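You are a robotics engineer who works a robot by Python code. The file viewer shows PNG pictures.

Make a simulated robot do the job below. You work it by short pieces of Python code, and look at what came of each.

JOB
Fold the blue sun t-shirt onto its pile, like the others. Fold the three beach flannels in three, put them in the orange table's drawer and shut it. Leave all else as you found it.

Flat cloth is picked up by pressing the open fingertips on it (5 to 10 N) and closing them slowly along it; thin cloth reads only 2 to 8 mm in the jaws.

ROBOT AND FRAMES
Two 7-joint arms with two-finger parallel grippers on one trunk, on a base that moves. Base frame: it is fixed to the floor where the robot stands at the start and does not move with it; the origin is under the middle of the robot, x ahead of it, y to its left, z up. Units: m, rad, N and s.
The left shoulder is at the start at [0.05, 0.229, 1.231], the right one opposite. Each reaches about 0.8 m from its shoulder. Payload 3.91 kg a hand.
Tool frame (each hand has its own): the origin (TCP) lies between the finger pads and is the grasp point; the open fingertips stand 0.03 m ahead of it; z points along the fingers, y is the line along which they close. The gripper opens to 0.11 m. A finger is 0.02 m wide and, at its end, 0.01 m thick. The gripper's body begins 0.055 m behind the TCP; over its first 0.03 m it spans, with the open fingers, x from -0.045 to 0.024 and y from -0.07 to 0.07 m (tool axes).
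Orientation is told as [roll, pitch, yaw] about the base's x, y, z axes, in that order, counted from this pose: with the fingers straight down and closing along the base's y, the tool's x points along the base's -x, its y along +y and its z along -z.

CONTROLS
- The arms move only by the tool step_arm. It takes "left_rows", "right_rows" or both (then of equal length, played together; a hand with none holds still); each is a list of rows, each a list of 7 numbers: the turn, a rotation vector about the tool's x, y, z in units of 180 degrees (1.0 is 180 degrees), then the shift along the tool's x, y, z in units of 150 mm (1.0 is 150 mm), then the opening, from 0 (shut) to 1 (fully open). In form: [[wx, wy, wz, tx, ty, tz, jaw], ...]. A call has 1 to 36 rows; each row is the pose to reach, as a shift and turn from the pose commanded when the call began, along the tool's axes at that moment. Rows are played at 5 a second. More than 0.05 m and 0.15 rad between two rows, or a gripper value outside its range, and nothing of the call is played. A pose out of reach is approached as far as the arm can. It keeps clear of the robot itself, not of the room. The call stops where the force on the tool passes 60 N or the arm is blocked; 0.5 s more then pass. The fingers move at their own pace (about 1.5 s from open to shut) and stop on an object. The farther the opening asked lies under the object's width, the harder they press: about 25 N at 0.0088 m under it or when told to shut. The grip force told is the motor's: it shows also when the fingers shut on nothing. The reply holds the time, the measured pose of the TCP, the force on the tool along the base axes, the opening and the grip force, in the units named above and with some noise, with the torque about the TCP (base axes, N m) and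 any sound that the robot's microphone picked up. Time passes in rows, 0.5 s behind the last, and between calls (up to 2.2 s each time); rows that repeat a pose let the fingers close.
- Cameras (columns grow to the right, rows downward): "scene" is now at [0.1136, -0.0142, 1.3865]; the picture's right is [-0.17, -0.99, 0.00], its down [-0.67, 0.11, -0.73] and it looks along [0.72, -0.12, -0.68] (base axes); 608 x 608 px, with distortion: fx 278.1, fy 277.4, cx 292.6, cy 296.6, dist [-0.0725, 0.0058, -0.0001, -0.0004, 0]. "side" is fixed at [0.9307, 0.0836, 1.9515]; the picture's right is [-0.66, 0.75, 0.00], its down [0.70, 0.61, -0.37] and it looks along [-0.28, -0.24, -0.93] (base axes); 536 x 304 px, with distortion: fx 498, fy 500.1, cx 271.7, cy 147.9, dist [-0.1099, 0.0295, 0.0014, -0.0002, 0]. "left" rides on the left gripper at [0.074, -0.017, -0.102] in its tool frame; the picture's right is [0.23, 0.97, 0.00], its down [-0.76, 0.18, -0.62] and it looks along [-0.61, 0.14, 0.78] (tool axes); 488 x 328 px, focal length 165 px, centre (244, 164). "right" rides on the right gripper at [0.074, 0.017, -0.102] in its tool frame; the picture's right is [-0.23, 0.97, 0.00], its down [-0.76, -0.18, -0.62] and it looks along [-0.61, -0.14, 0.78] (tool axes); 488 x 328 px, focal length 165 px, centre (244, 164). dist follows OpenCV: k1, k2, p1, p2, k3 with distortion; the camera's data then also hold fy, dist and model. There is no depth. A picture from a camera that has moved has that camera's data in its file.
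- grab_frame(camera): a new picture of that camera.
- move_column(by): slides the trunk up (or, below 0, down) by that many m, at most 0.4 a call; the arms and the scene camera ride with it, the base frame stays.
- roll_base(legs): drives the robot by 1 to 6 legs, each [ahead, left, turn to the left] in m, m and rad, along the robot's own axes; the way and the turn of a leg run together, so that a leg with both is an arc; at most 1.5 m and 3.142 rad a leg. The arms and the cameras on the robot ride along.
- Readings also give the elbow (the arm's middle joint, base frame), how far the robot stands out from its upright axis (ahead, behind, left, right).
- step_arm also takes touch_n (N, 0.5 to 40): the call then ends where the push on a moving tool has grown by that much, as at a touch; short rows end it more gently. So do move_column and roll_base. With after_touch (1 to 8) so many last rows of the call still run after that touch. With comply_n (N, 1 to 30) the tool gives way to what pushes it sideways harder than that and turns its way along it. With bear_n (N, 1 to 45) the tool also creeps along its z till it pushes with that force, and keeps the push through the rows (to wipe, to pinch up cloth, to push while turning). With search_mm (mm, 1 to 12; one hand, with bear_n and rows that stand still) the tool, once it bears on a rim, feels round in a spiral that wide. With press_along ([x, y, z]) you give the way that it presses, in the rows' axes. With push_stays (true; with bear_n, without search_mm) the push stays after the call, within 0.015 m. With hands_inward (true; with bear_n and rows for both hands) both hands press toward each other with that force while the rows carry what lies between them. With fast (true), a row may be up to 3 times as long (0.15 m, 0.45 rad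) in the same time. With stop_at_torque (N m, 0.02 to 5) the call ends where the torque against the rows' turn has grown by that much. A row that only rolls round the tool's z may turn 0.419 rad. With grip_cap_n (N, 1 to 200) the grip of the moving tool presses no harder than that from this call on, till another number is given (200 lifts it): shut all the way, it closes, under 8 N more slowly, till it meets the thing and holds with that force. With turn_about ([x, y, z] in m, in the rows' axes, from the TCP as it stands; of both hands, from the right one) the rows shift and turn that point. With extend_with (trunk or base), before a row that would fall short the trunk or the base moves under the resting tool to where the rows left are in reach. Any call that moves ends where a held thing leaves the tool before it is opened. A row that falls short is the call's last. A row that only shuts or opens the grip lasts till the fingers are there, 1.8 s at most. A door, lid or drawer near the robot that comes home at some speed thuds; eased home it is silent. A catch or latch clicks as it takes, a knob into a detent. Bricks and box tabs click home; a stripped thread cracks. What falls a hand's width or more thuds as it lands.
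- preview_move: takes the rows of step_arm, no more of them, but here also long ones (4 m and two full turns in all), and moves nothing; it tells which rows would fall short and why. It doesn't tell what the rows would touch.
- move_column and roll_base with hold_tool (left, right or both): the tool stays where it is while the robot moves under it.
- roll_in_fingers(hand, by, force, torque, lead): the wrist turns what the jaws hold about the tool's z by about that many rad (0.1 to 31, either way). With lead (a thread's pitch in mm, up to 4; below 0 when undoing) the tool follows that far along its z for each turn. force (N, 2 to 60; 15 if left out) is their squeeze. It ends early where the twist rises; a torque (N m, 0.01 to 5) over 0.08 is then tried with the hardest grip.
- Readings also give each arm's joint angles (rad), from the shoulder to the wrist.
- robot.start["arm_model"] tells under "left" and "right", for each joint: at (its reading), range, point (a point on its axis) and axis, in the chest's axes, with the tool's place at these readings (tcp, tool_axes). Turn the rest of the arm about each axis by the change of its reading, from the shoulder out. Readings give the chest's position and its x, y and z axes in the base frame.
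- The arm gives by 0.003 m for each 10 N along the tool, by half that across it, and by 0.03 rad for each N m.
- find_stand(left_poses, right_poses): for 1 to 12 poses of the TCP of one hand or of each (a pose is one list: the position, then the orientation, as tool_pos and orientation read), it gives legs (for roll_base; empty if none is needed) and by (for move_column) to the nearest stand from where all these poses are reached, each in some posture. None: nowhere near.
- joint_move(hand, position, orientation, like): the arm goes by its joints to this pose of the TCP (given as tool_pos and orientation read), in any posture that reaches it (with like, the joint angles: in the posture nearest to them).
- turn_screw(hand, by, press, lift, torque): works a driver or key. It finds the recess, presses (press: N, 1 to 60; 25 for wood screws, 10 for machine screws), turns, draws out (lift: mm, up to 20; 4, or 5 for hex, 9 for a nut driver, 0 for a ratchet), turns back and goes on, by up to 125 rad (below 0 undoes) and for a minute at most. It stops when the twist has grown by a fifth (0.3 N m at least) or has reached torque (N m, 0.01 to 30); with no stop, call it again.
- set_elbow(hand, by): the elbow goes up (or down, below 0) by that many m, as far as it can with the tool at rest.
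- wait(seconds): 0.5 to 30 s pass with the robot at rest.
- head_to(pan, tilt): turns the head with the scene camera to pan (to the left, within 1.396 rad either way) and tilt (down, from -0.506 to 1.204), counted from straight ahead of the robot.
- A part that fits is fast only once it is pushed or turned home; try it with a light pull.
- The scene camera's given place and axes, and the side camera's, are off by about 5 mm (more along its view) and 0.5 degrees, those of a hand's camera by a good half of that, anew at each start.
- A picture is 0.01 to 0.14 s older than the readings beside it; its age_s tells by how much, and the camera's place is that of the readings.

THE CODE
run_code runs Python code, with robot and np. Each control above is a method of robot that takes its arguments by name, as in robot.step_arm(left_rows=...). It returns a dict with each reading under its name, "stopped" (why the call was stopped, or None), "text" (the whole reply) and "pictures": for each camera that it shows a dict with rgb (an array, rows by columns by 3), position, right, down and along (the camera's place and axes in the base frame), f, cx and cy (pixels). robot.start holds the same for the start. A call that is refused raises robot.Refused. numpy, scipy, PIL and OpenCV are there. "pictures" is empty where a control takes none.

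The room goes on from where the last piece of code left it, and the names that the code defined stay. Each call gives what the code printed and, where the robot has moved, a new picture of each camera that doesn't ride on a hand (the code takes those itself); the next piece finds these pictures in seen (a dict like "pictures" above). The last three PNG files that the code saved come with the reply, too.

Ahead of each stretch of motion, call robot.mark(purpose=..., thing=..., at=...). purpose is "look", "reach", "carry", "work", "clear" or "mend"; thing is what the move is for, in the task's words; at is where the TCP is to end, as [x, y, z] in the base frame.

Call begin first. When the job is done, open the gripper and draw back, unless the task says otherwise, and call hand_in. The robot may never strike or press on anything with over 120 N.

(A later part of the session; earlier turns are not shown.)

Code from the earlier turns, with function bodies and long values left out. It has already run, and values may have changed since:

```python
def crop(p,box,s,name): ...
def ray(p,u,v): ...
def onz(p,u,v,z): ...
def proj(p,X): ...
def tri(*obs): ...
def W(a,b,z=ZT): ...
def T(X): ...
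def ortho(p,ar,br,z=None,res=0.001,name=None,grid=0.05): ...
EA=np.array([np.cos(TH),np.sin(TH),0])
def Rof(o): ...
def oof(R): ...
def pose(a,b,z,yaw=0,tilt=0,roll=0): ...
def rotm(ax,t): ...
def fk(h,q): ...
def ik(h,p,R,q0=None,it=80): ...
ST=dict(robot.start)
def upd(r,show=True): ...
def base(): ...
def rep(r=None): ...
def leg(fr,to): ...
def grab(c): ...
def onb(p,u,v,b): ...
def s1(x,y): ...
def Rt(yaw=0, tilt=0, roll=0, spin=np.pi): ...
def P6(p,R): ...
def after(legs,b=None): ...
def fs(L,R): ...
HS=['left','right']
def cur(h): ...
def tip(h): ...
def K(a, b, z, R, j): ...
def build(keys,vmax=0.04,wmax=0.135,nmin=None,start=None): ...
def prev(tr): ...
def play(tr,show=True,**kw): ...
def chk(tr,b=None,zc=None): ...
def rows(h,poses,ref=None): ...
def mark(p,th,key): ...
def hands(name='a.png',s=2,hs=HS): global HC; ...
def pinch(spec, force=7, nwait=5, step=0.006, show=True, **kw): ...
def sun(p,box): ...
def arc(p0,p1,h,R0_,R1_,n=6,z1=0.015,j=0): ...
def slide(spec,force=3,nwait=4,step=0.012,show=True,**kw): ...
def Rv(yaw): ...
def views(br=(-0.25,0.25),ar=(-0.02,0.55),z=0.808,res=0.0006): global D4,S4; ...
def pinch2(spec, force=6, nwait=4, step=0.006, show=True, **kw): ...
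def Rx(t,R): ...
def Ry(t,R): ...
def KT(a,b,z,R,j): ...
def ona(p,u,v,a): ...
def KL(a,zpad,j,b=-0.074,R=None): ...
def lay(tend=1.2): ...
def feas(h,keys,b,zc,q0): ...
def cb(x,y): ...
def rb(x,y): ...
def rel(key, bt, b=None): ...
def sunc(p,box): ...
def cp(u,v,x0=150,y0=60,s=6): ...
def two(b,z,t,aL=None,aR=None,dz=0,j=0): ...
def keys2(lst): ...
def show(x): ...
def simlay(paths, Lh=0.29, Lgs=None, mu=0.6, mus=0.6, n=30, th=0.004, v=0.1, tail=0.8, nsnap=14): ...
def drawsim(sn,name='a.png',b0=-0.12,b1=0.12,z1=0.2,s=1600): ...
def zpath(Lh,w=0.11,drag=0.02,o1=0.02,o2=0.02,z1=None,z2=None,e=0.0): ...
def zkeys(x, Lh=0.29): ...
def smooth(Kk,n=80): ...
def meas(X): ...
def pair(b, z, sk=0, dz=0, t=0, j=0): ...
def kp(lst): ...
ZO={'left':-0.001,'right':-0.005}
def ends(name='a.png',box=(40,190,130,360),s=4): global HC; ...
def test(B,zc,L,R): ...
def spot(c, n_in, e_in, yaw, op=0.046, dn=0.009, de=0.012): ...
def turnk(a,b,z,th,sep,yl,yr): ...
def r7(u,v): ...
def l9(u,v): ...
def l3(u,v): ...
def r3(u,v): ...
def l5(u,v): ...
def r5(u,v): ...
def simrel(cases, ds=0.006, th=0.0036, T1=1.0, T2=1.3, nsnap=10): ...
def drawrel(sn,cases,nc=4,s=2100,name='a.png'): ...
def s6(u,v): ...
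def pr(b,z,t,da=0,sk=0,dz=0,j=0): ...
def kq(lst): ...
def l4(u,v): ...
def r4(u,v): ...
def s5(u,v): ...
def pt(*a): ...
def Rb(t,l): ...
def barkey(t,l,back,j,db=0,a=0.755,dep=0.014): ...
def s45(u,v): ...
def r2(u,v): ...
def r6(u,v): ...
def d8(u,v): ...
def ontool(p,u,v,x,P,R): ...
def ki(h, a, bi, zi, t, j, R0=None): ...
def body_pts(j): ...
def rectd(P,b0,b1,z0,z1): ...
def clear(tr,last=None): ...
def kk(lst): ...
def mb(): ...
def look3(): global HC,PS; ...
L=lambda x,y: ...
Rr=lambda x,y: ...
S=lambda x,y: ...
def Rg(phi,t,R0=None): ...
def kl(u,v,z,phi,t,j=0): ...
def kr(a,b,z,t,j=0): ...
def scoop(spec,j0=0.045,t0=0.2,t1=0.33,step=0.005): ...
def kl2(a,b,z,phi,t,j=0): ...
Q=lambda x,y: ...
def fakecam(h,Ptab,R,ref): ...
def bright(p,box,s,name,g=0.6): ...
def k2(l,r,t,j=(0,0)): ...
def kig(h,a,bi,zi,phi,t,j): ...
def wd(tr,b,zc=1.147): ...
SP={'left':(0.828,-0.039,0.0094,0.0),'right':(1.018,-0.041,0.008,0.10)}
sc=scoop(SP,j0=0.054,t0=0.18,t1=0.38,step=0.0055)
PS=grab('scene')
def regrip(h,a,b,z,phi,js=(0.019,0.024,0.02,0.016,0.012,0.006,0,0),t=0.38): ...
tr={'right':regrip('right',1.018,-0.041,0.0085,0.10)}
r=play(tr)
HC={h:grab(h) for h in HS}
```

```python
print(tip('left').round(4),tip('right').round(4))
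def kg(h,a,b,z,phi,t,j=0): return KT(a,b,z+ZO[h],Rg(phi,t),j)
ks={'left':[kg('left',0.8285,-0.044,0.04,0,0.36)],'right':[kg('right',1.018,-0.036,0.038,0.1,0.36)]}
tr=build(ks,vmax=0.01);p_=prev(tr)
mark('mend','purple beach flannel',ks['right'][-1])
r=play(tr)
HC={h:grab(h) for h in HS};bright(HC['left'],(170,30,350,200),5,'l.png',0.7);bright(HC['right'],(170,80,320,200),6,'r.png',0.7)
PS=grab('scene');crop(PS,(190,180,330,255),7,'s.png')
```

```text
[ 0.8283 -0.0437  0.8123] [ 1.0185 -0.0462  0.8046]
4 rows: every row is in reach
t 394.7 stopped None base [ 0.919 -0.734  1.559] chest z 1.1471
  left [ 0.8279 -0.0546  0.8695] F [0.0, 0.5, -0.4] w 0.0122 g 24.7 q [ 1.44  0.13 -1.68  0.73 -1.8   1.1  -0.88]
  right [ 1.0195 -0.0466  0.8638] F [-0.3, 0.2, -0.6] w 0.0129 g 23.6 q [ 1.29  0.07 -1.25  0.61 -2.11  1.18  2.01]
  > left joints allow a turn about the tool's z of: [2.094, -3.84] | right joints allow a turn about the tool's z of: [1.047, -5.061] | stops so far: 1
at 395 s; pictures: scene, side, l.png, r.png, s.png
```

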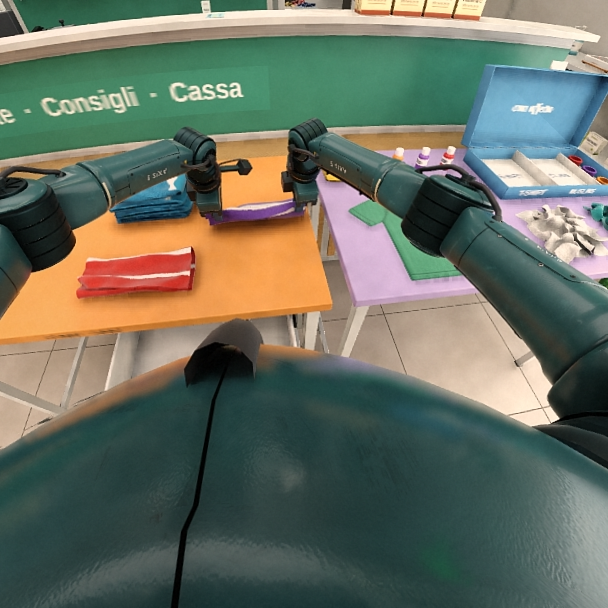

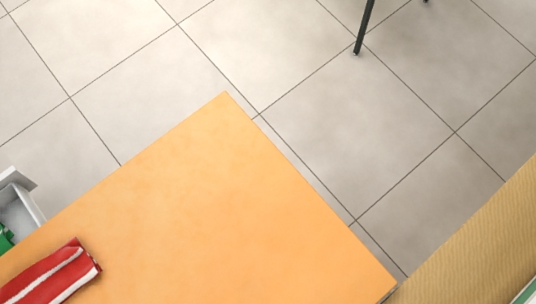

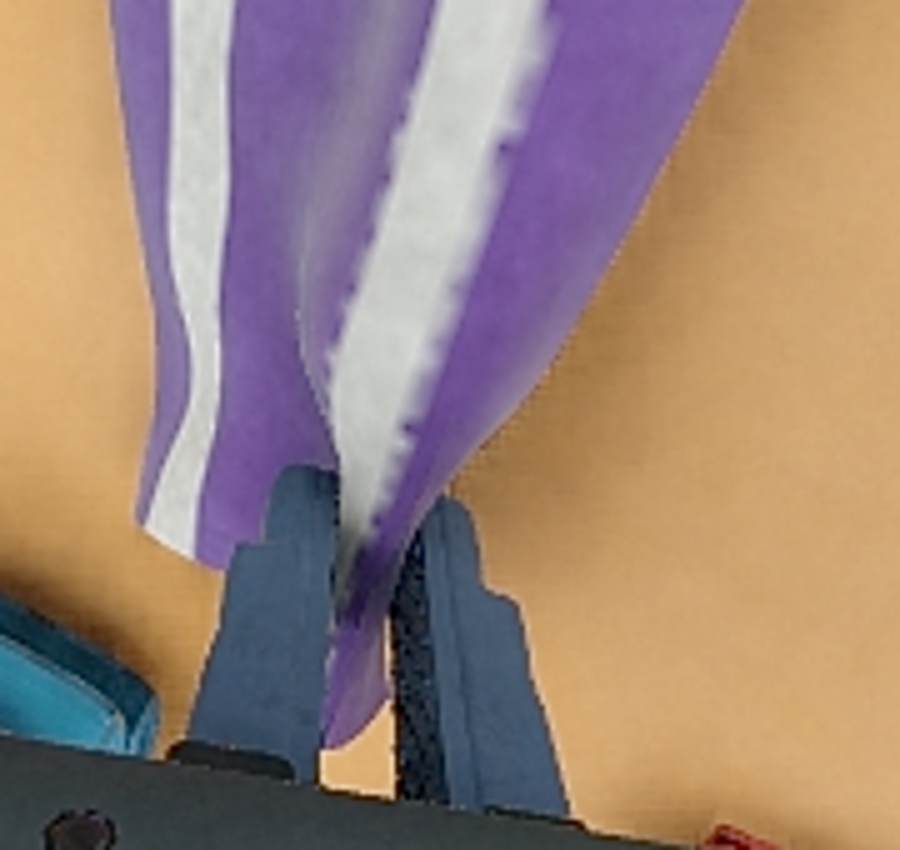

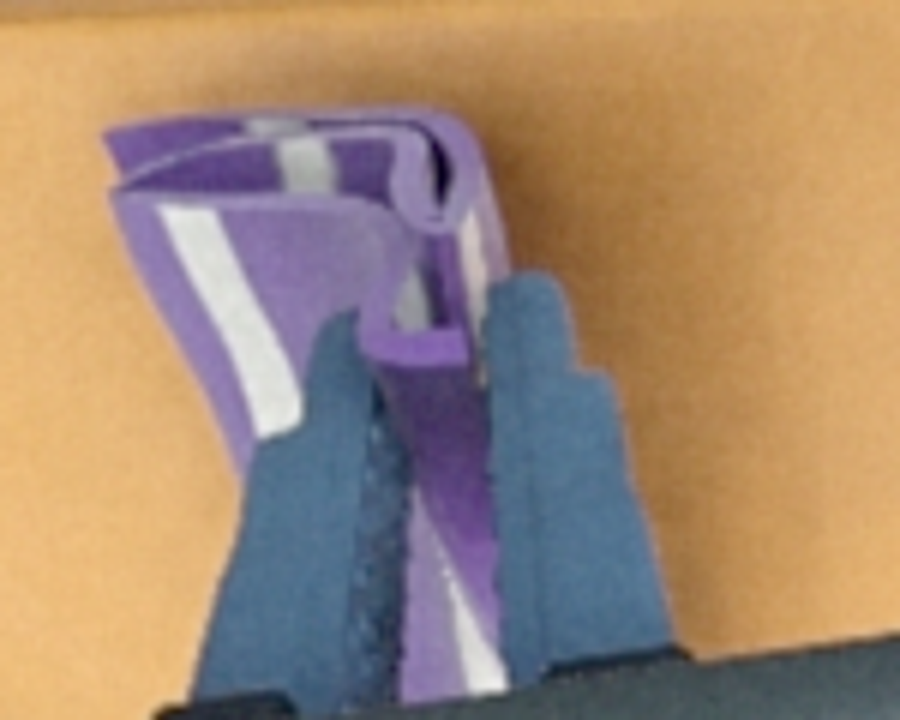

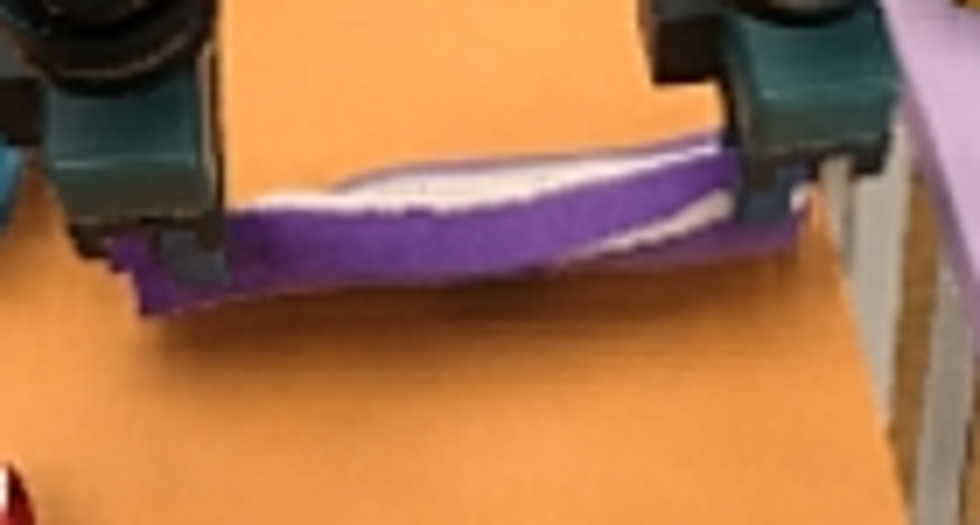

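```python
P,R=cur('right');p=HC['right']
Q=lambda x,y:(170+x/6,80+y/6)
for n,xy,x in [('nose top end',(430,228),0.031),('hem end',(465,345),0.021),('hinge end',(372,355),0.021),('A bend',(465,130),0.031),('stripe at finger',(483,330),0.01),('stripe lower',(497,285),0.01),('near tip',(495,280),0.01),('far tip',(355,310),0.01)]:
    print(n,ontool(p,*Q(*xy),x,P,R))
bright(HC['right'],(215,100,275,160),16,'r.png',0.8)
```

```text
nose top end [0.031  0.0052 0.0048]
hem end [ 0.021   0.0068 -0.0049]
hinge end [ 0.021  -0.0039 -0.0029]
A bend [0.031  0.0097 0.035 ]
stripe at finger [0.01   0.0073 0.0179]
stripe lower [0.01   0.0097 0.0302]
near tip [0.01   0.0095 0.0319]
far tip [ 0.01   -0.0117  0.0319]
at 395 s; pictures: r.png
```

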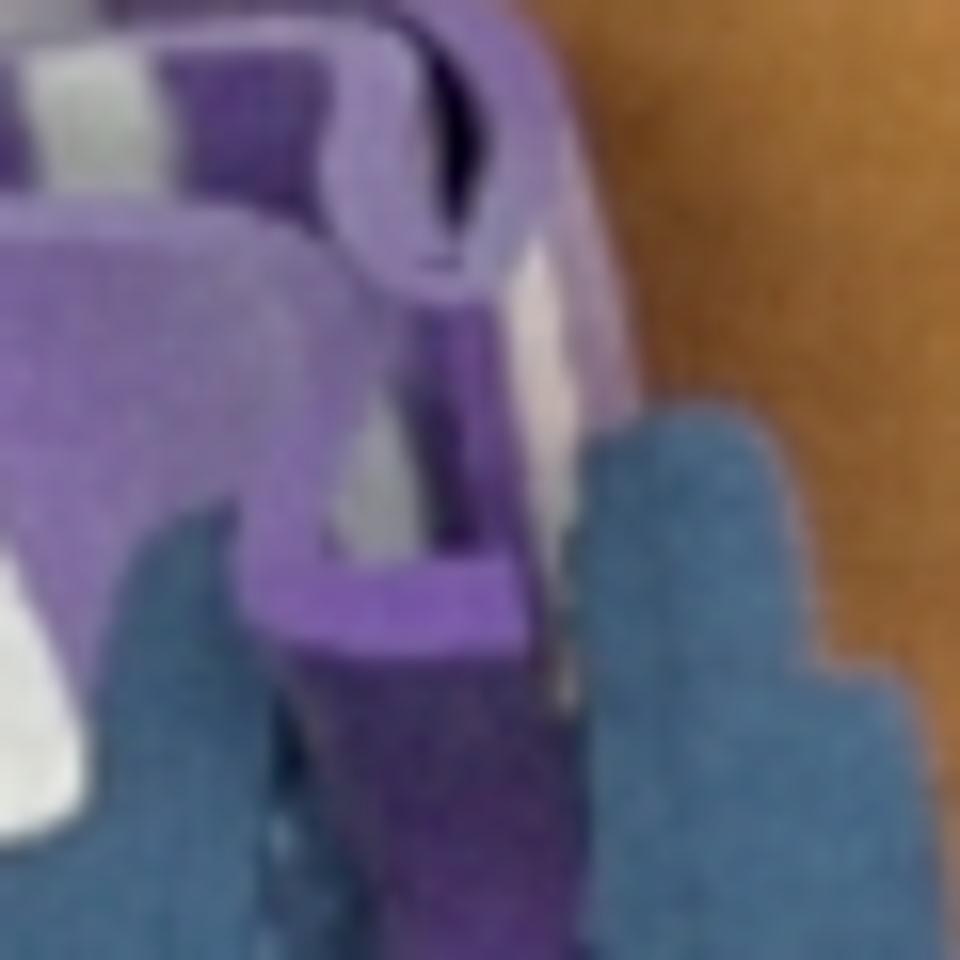

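```python
ks={'left':[kg('left',0.827,-0.05,0.07,0,0.42),kg('left',0.826,-0.085,0.108,0,0.48)],'right':[kg('right',1.018,-0.048,0.07,0.1,0.42),kg('right',1.017,-0.085,0.108,0.11,0.5)]}
tr=build(ks,vmax=0.014);chk(tr);p_=prev(tr)
mark('carry','purple beach flannel',ks['left'][-1])
r=play(tr)
HC={h:grab(h) for h in HS};bright(HC['left'],(170,30,350,200),5,'l.png',0.7);bright(HC['right'],(170,70,320,200),6,'r.png',0.7)
PS=grab('scene');crop(PS,(190,170,330,265),7,'s.png')
```

```text
left err 0.0 at 5 wrist dist 0.514 0.578 
  qmin [ 1.45  0.16 -1.72  0.79 -1.93  1.1  -0.84] qmax [ 1.58  0.36 -1.69  1.27 -1.81  1.16 -0.54]
right err 0.0 at 1 wrist dist 0.513 0.587 
  qmin [ 1.3   0.11 -1.27  0.7  -2.22  1.19  2.05] qmax [ 1.3   0.36 -1.26  1.28 -2.13  1.32  2.34]
7 rows: every row is in reach
t 397.4 stopped None base [ 0.919 -0.734  1.559] chest z 1.1472
  left [ 0.8254 -0.0987  0.9372] F [-0.2, 0.5, -0.2] w 0.0122 g 24.7 q [ 1.58  0.37 -1.72  1.28 -1.93  1.16 -0.54]
  right [ 1.0178 -0.0989  0.9338] F [-0.4, 0.2, -0.3] w 0.0129 g 23.5 q [ 1.3   0.36 -1.27  1.28 -2.22  1.33  2.34]
  > left joints allow a turn about the tool's z of: [2.443, -4.014] | right joints allow a turn about the tool's z of: [1.047, -5.411] | stops so far: 1
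at 398 s; pictures: scene, side, l.png, r.png, s.png
```

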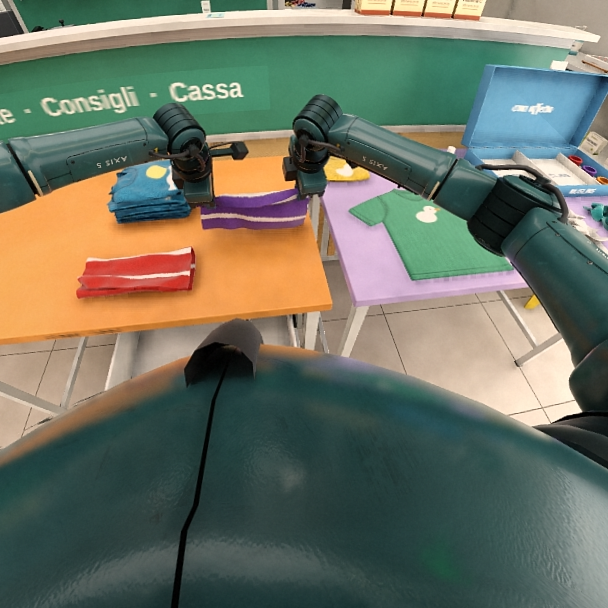

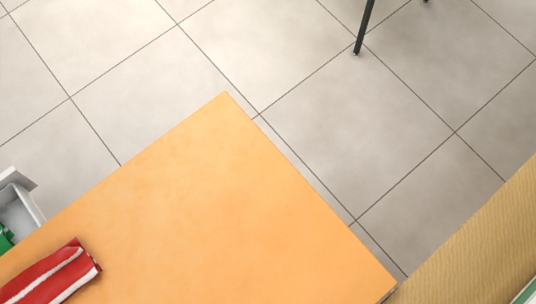

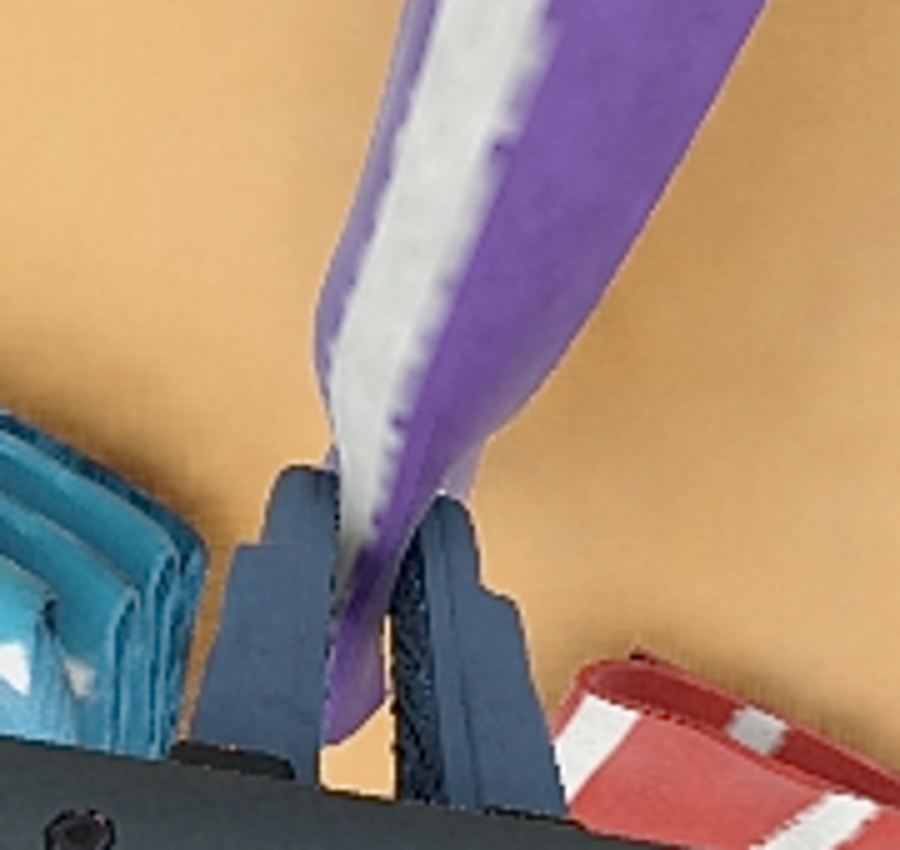

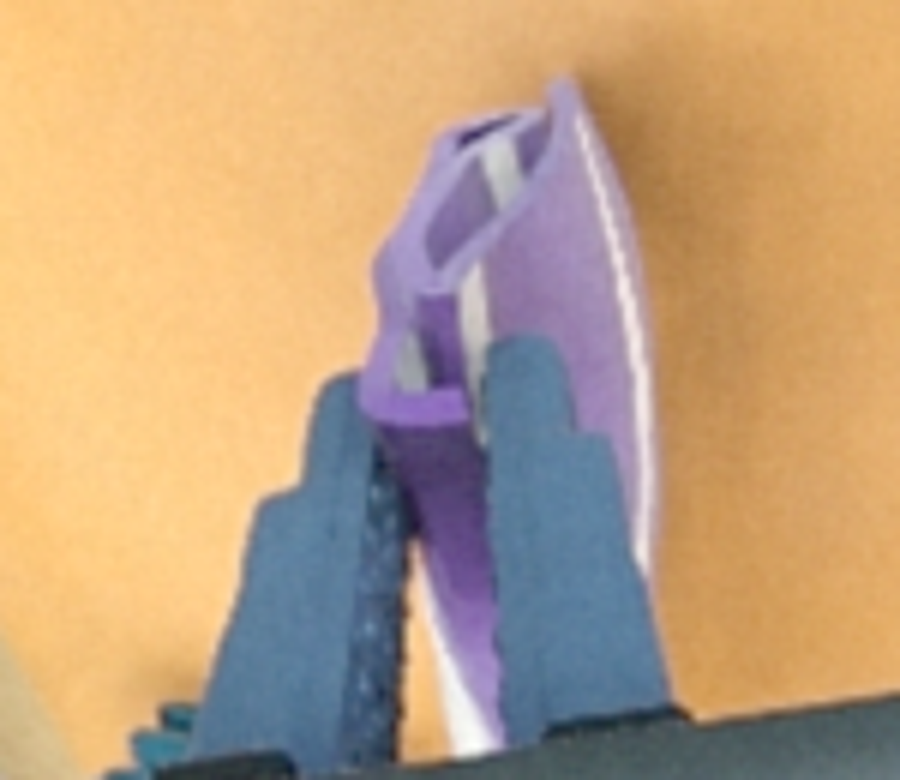

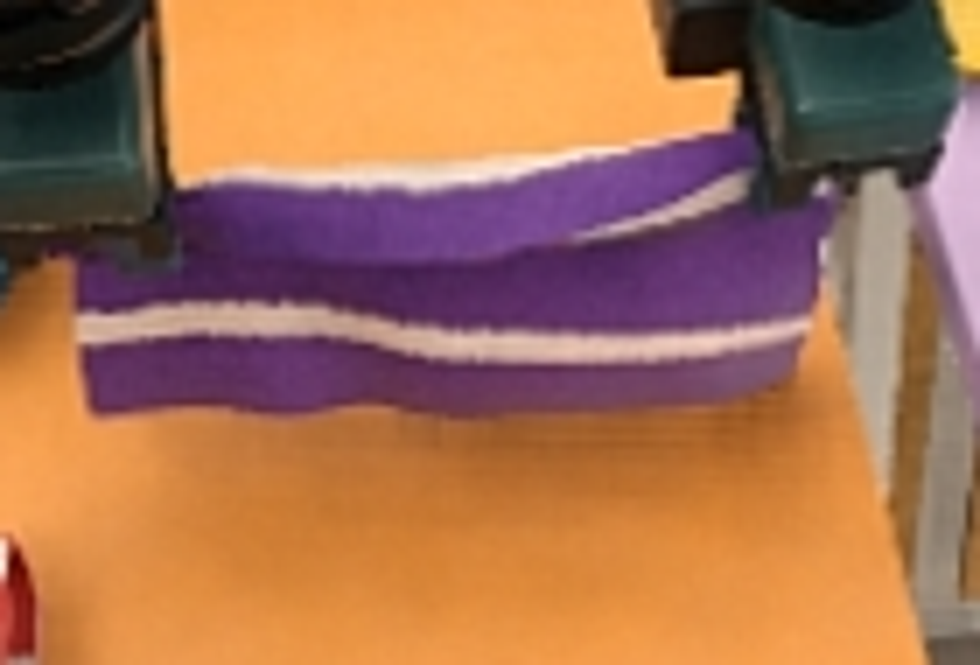

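```python
S7=lambda x,y:(PS,190+x/7,170+y/7);R6=lambda x,y:(HC['right'],170+x/6,70+y/6)
print('A right corner',pt(R6(565,78),S7(797,372)))
print('stripe right',pt(R6(578,115),S7(806,325)))
print('A left corner',ona(*S7(92,415),0.803).round(3),'mid',onb(*S7(500,415),-0.08).round(3),onb(*S7(500,415),-0.095).round(3))
print('loop',ona(*R6(480,120),1.04).round(3),ona(*R6(480,120),1.045).round(3))
print(tip('left').round(3),tip('right').round(3))
b0=base();tgt=(0.818,-0.735,1.571)
robot.mark(purpose='carry',thing='purple beach flannel',at=[float(x) for x in np.array(ST['left_tool_pos'])+EA*(tgt[0]-b0[0])])
r=upd(robot.roll_base(legs=[leg(b0,tgt)]))
HC['right']=grab('right');bright(HC['right'],(170,70,320,200),6,'r.png',0.7)
print(tip('left').round(3),tip('right').round(3))
```

```text
A right corner (array([ 1.0342, -0.0647,  0.8134]), array([0.0024, 0.0024]))
stripe right (array([ 1.0358, -0.0788,  0.8442]), array([0.0044, 0.0044]))
A left corner [ 0.803 -0.163  0.906] mid [ 0.922 -0.08   0.82 ] [ 0.922 -0.095  0.833]
loop [ 1.04  -0.065  0.849] [ 1.045 -0.072  0.863]
[ 0.826 -0.085  0.911] [ 1.016 -0.085  0.907]
t 399.8 stopped None base [ 0.819 -0.732  1.574] chest z 1.1471
  left [ 0.7169 -0.1013  0.937 ] F [-0.1, 0.6, -0.1] w 0.0122 g 25.5 q [ 1.57  0.36 -1.72  1.28 -1.93  1.16 -0.55]
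  right [ 0.9097 -0.0996  0.934 ] F [-0.2, 0.1, -0.5] w 0.0129 g 23.6 q [ 1.3   0.36 -1.27  1.28 -2.22  1.33  2.34]
  > stops so far: 1
[ 0.717 -0.088  0.91 ] [ 0.908 -0.085  0.908]
at 400 s; pictures: scene, side, r.png
```

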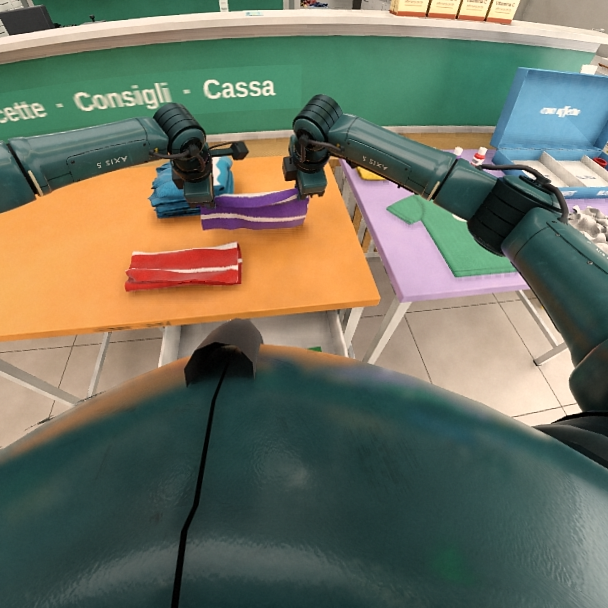

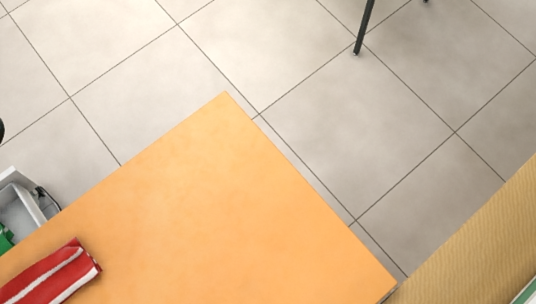

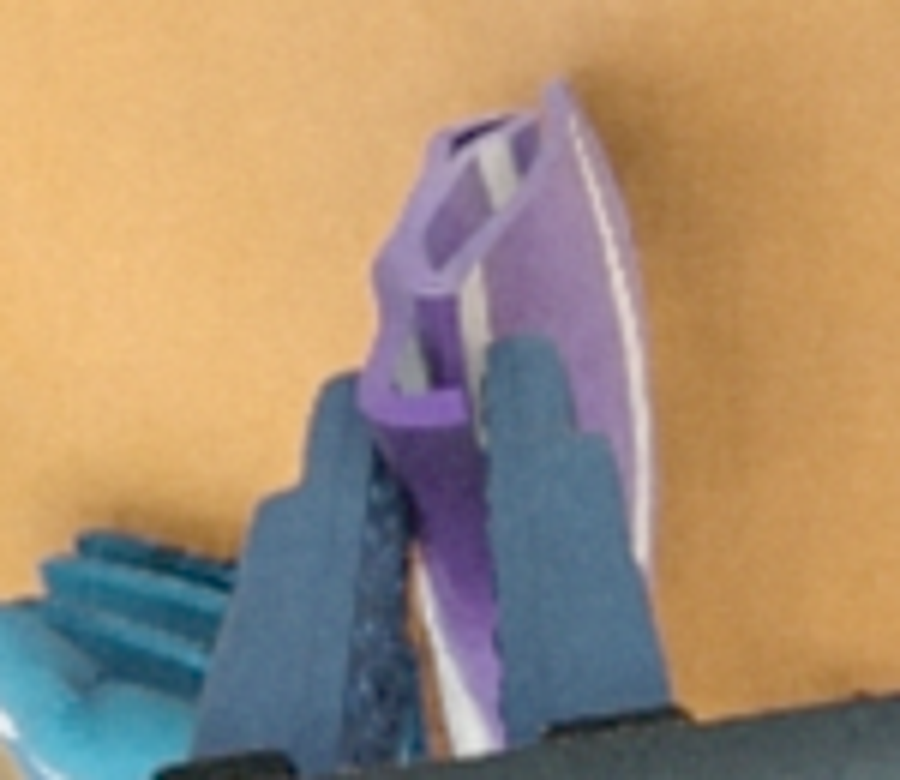

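```python
AL,AR=0.711,0.903
RR=Rv(-1.46)
ks=kq([(-0.15,0.128,0.47,0.005,0,0,0),(-0.30,0.13,0.42,0,0,0,0),(-0.37,0.095,0.38,0,0,0,0),(-0.368,0.025,0.42,0,0,0,0),(-0.352,-0.02,0.45,0,0,0,0)])
tr=build(ks,vmax=[0.022,0.028,0.022,0.02,0.016]);st={h:tr[h][-1] for h in tr}
ks2=kq([(-0.372,-0.04,0.4,0,0,0,0),(-0.402,-0.067,0.29,0,0,0,0),(-0.423,-0.089,0.16,0,0,0,0),(-0.431,-0.102,0.06,0,0,0,0)])
t2=build(ks2,vmax=0.014,start=st);al={h:tr[h]+t2[h] for h in tr};clear(al,last=20);chk(al);p_=prev(al)
```

```text
left table [123, 122, 120, 117, 108, 95, 78, 62, 50, 39, 31, 23, 33, 44, 55, 62, 61, 59, 60, 59] 
     panel [239, 224, 202, 181, 168, 158, 147, 132, 114, 100, 90, 83, 71, 59, 50, 40, 31, 23, 14, 9]
right table [118, 117, 116, 113, 104, 91, 75, 59, 47, 37, 30, 23, 33, 44, 54, 58, 57, 56, 58, 57] 
     panel [231, 220, 198, 178, 164, 155, 144, 125, 107, 93, 82, 75, 64, 52, 43, 33, 24, 16, 8, 3]
left err 0.0002 at 23 wrist dist 0.265 0.499 
  qmin [ 1.23  0.4  -2.05  1.36 -2.52  1.18 -0.5 ] qmax [ 1.67  0.66 -1.72  2.38 -1.94  1.49  0.29]
right err 0.0002 at 22 wrist dist 0.276 0.499 
  qmin [ 0.68  0.38 -1.46  1.37 -2.71  1.38  2.39] qmax [ 1.31  0.59 -1.17  2.34 -2.18  1.96  2.96]
29 rows: every row is in reach
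at 400 s; pictures: scene, side
```

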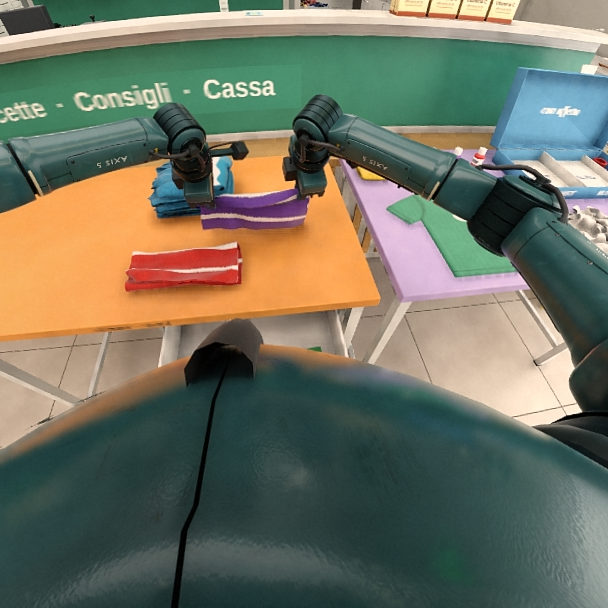

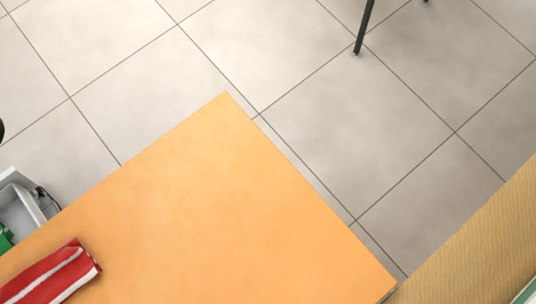

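```python
mark('carry','purple beach flannel',ks2['left'][-1])
r=play(tr)
HC={h:grab(h) for h in HS};bright(HC['left'],(170,0,390,200),4,'l.png',0.65);bright(HC['right'],(190,70,380,200),5,'r.png',0.65)
crop(grab('side'),(0,180,60,290),8,'d.png')
```

```text
t 404.8 stopped None base [ 0.818 -0.732  1.574] chest z 1.1469
  left [ 0.7106 -0.3659  0.8103] F [0.1, 0.3, -0.1] w 0.0122 g 25.0 q [ 1.37  0.6  -2.    2.19 -2.5   1.34  0.27]
  right [ 0.9036 -0.3649  0.8058] F [-0.5, 0.1, -0.5] w 0.0129 g 23.4 q [ 0.89  0.6  -1.51  2.15 -2.67  1.58  2.98]
  > left joints allow a turn about the tool's z of: [3.84, -3.316] | right joints allow a turn about the tool's z of: [0.349, -6.283] | stops so far: 1
at 406 s; pictures: scene, side, l.png, r.png, d.png
```

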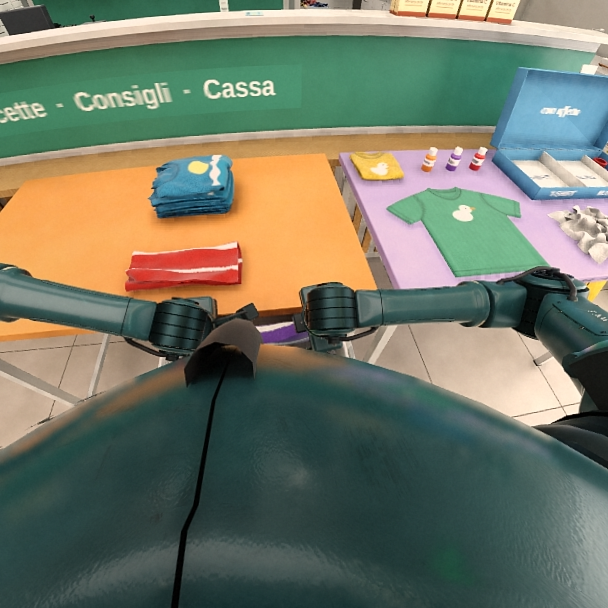

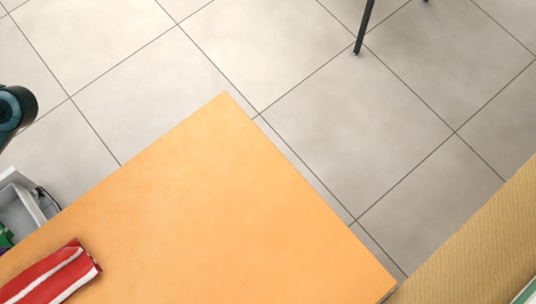

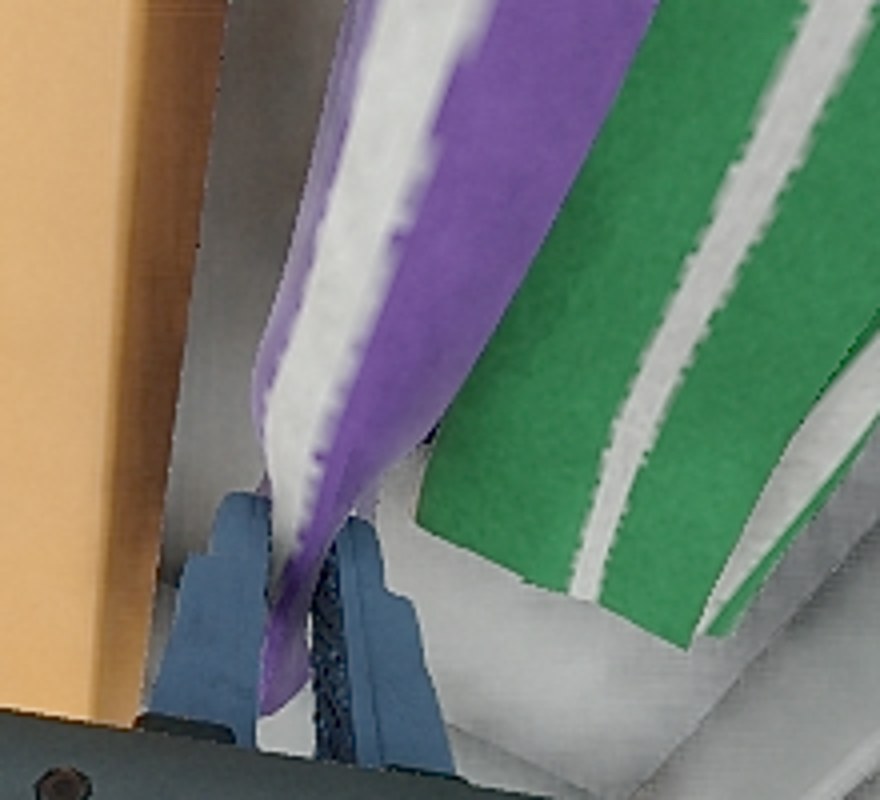

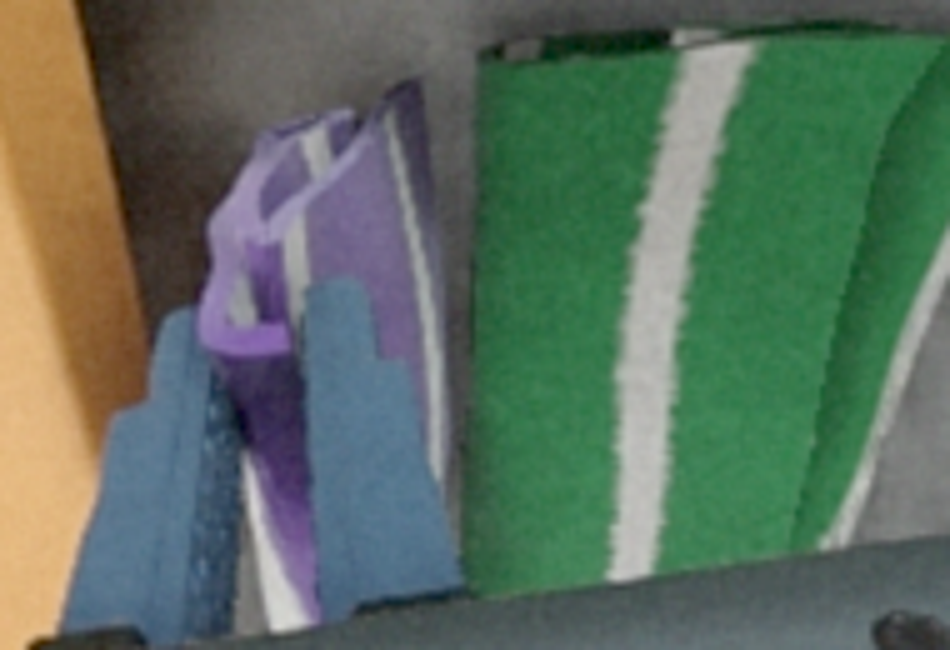

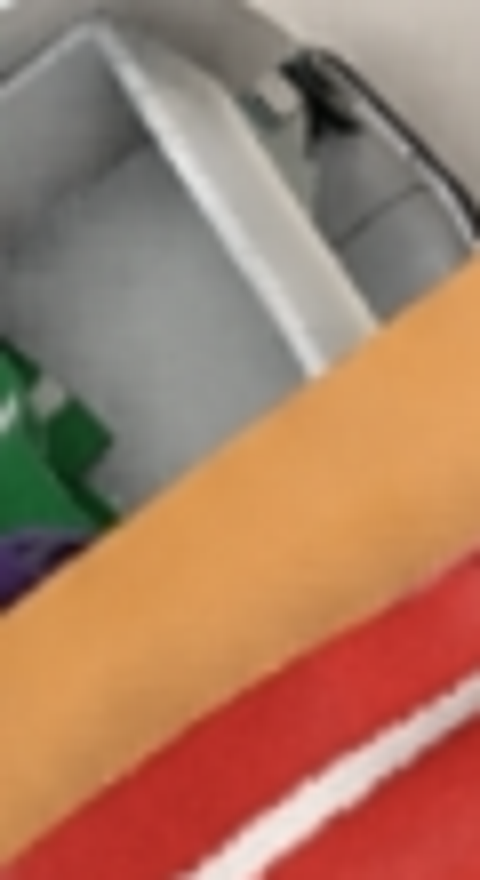

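```python
tr=build(ks2,vmax=0.014);p_=prev(tr)
mark('carry','purple beach flannel',ks2['left'][-1])
r=play(tr)
HC={h:grab(h) for h in HS};bright(HC['left'],(130,0,350,200),4,'l.png',0.65);bright(HC['right'],(140,70,330,200),5,'r.png',0.65)
crop(grab('side'),(0,180,60,290),8,'d.png')
```

```text
8 rows: every row is in reach
t 408.4 stopped None base [ 0.818 -0.732  1.574] chest z 1.1471
  left [ 0.711  -0.4323  0.7301] F [0.3, 0.9, 1.1] w 0.0112 g 24.7 q [ 1.23  0.56 -2.04  2.04 -2.24  1.18  0.14]
  right [ 0.9029 -0.4333  0.7266] F [-0.3, 0.4, 0.0] w 0.0129 g 23.9 q [ 0.76  0.57 -1.52  2.   -2.41  1.49  2.91]
  > left joints allow a turn about the tool's z of: [3.491, -3.665] | right joints allow a turn about the tool's z of: [0.524, -6.283] | stops so far: 1
at 408 s; pictures: scene, side, l.png, r.png, d.png
```

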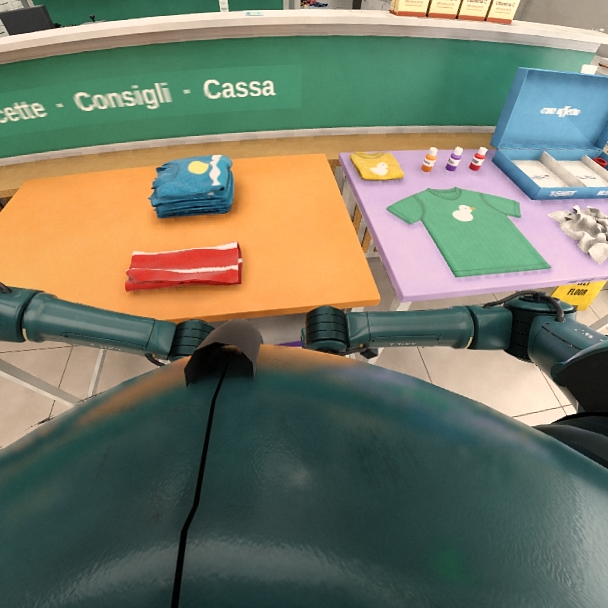

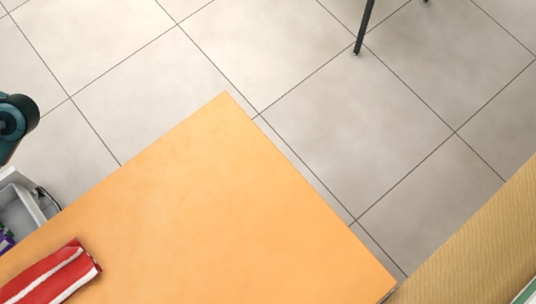

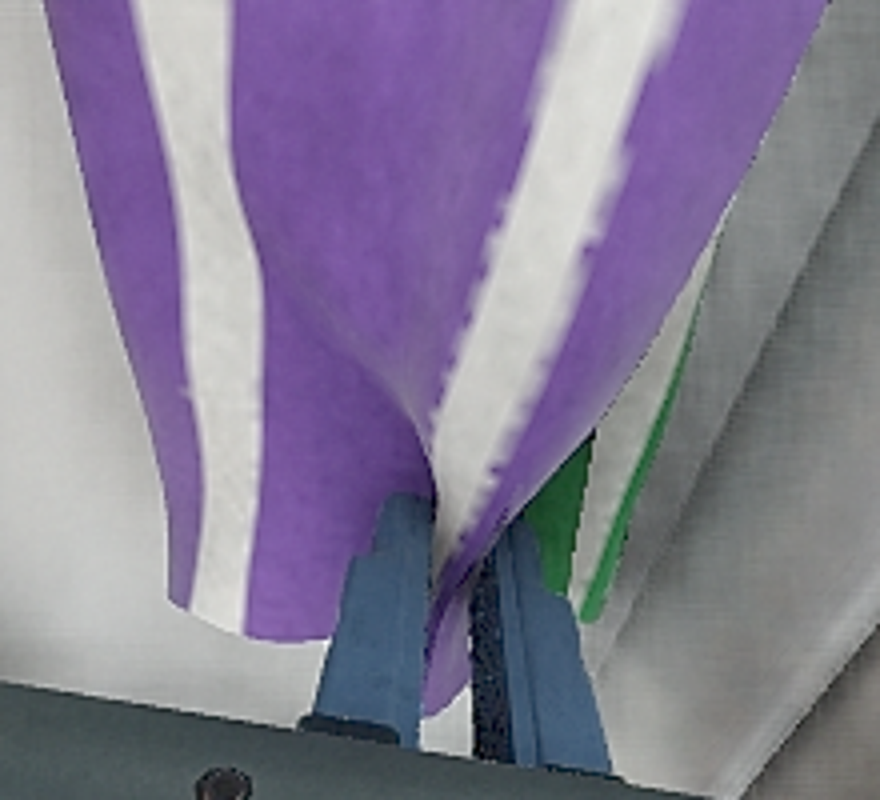

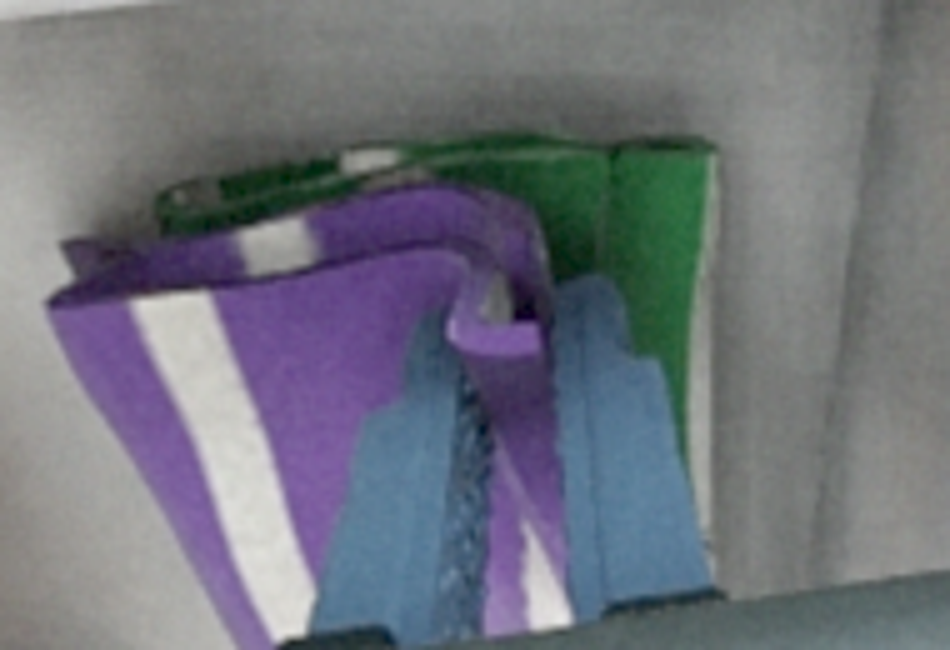

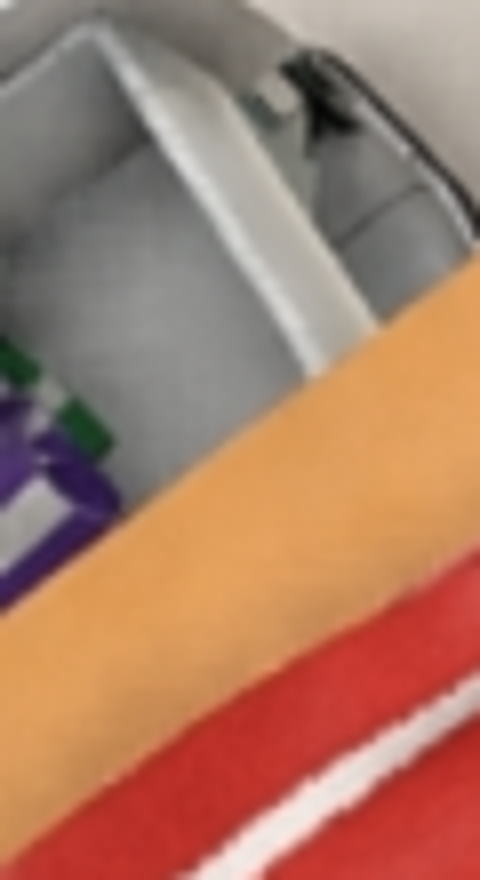

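```python
pl_=HC['left'];pr_=HC['right']
for z in(0.69,0.70): print(z,'back L',[T(onz(pl_,130+x/4,y/4,z)).round(3)[:2] for x,y in[(170,600),(160,450),(100,250),(45,0)]],'R',[T(onz(pr_,140+x/5,70+y/5,z-0.005)).round(3)[:2] for x,y in[(50,300),(235,645)]])
pd=grab('side');crop(pd,(0,215,30,262),22,'d.png')
print('loop left end',pt((pd,115/8,180+500/8),(pl_,130+172/4,600/4)))
print('green R',[T(onz(pr_,140+x/5,70+y/5,0.67)).round(3)[:2] for x,y in[(160,200),(718,150)]])
print(tip('left').round(3),tip('right').round(3))
```

```text
0.69 back L [array([ 0.673, -0.36 ]), array([ 0.714, -0.359]), array([ 0.752, -0.35 ]), array([ 0.786, -0.344])] R [array([ 0.915, -0.338]), array([ 0.81 , -0.339])]
0.7 back L [array([ 0.681, -0.364]), array([ 0.719, -0.364]), array([ 0.754, -0.355]), array([ 0.786, -0.35 ])] R [array([ 0.919, -0.345]), array([ 0.821, -0.347])]
loop left end (array([ 0.6701, -0.3679,  0.6945]), array([0.008, 0.008]))
green R [array([ 0.927, -0.36 ]), array([ 0.926, -0.469])]
[ 0.711 -0.43   0.7  ] [ 0.903 -0.431  0.697]
at 408 s; pictures: d.png
```

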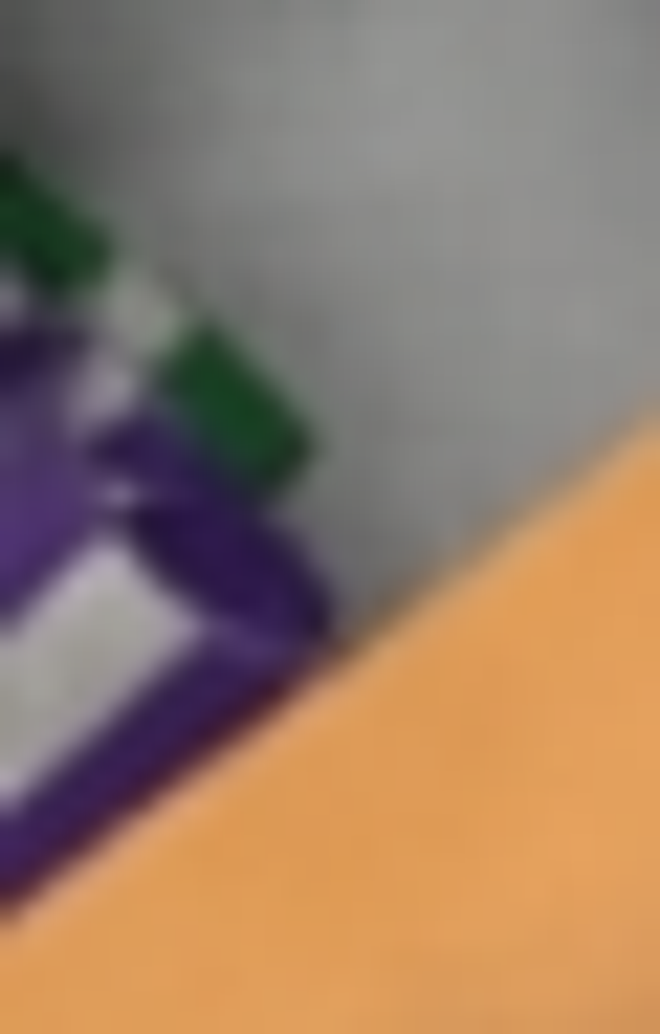

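```python
ks=kq([(-0.434,-0.092,0.06,0,0,0,0.024),(-0.439,-0.088,0.06,0,0,0,0.045),(-0.44,-0.084,0.06,0,0,0,0.062),(-0.432,-0.05,0.07,0,0,0,0.062),(-0.40,-0.005,0.09,0,0,0,0.052)])
tr=build(ks,vmax=0.02,nmin=[2,2,2,2,2]);clear(tr);p_=prev(tr)
if 'every row' in p_['text']:
    mark('clear','purple beach flannel',ks['left'][-1])
    r=play(tr)
    HC={h:grab(h) for h in HS}
    bright(HC['right'],(150,70,350,200),5,'r.png');bright(HC['left'],(150,0,370,190),4,'l.png')
    crop(grab('side'),(0,205,40,265),14,'d.png')
```

```text
left table [60, 62, 65, 67, 68, 68, 68, 69, 64, 56, 49] 
     panel [13, 17, 19, 18, 15, 11, 14, 21, 35, 53, 71]
right table [58, 60, 63, 65, 66, 66, 65, 68, 63, 55, 48] 
     panel [9, 13, 15, 15, 12, 10, 13, 19, 32, 51, 69]
11 rows: every row is in reach
t 411.2 stopped None base [ 0.818 -0.732  1.574] chest z 1.1479
  left [ 0.7106 -0.4031  0.8278] F [-0.3, 0.4, -0.1] w 0.0524 g 0.2 q [ 1.42  0.62 -1.9   2.17 -2.01  1.31  0.07]
  right [ 0.9028 -0.4027  0.8239] F [0.0, 0.1, -0.3] w 0.0524 g 0.1 q [ 0.92  0.58 -1.38  2.13 -2.21  1.69  2.92]
  > left joints allow a turn about the tool's z of: [3.316, -3.491] | right joints allow a turn about the tool's z of: [0.349, -6.283] | stops so far: 1
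at 411 s; pictures: scene, side, r.png, l.png, d.png
```

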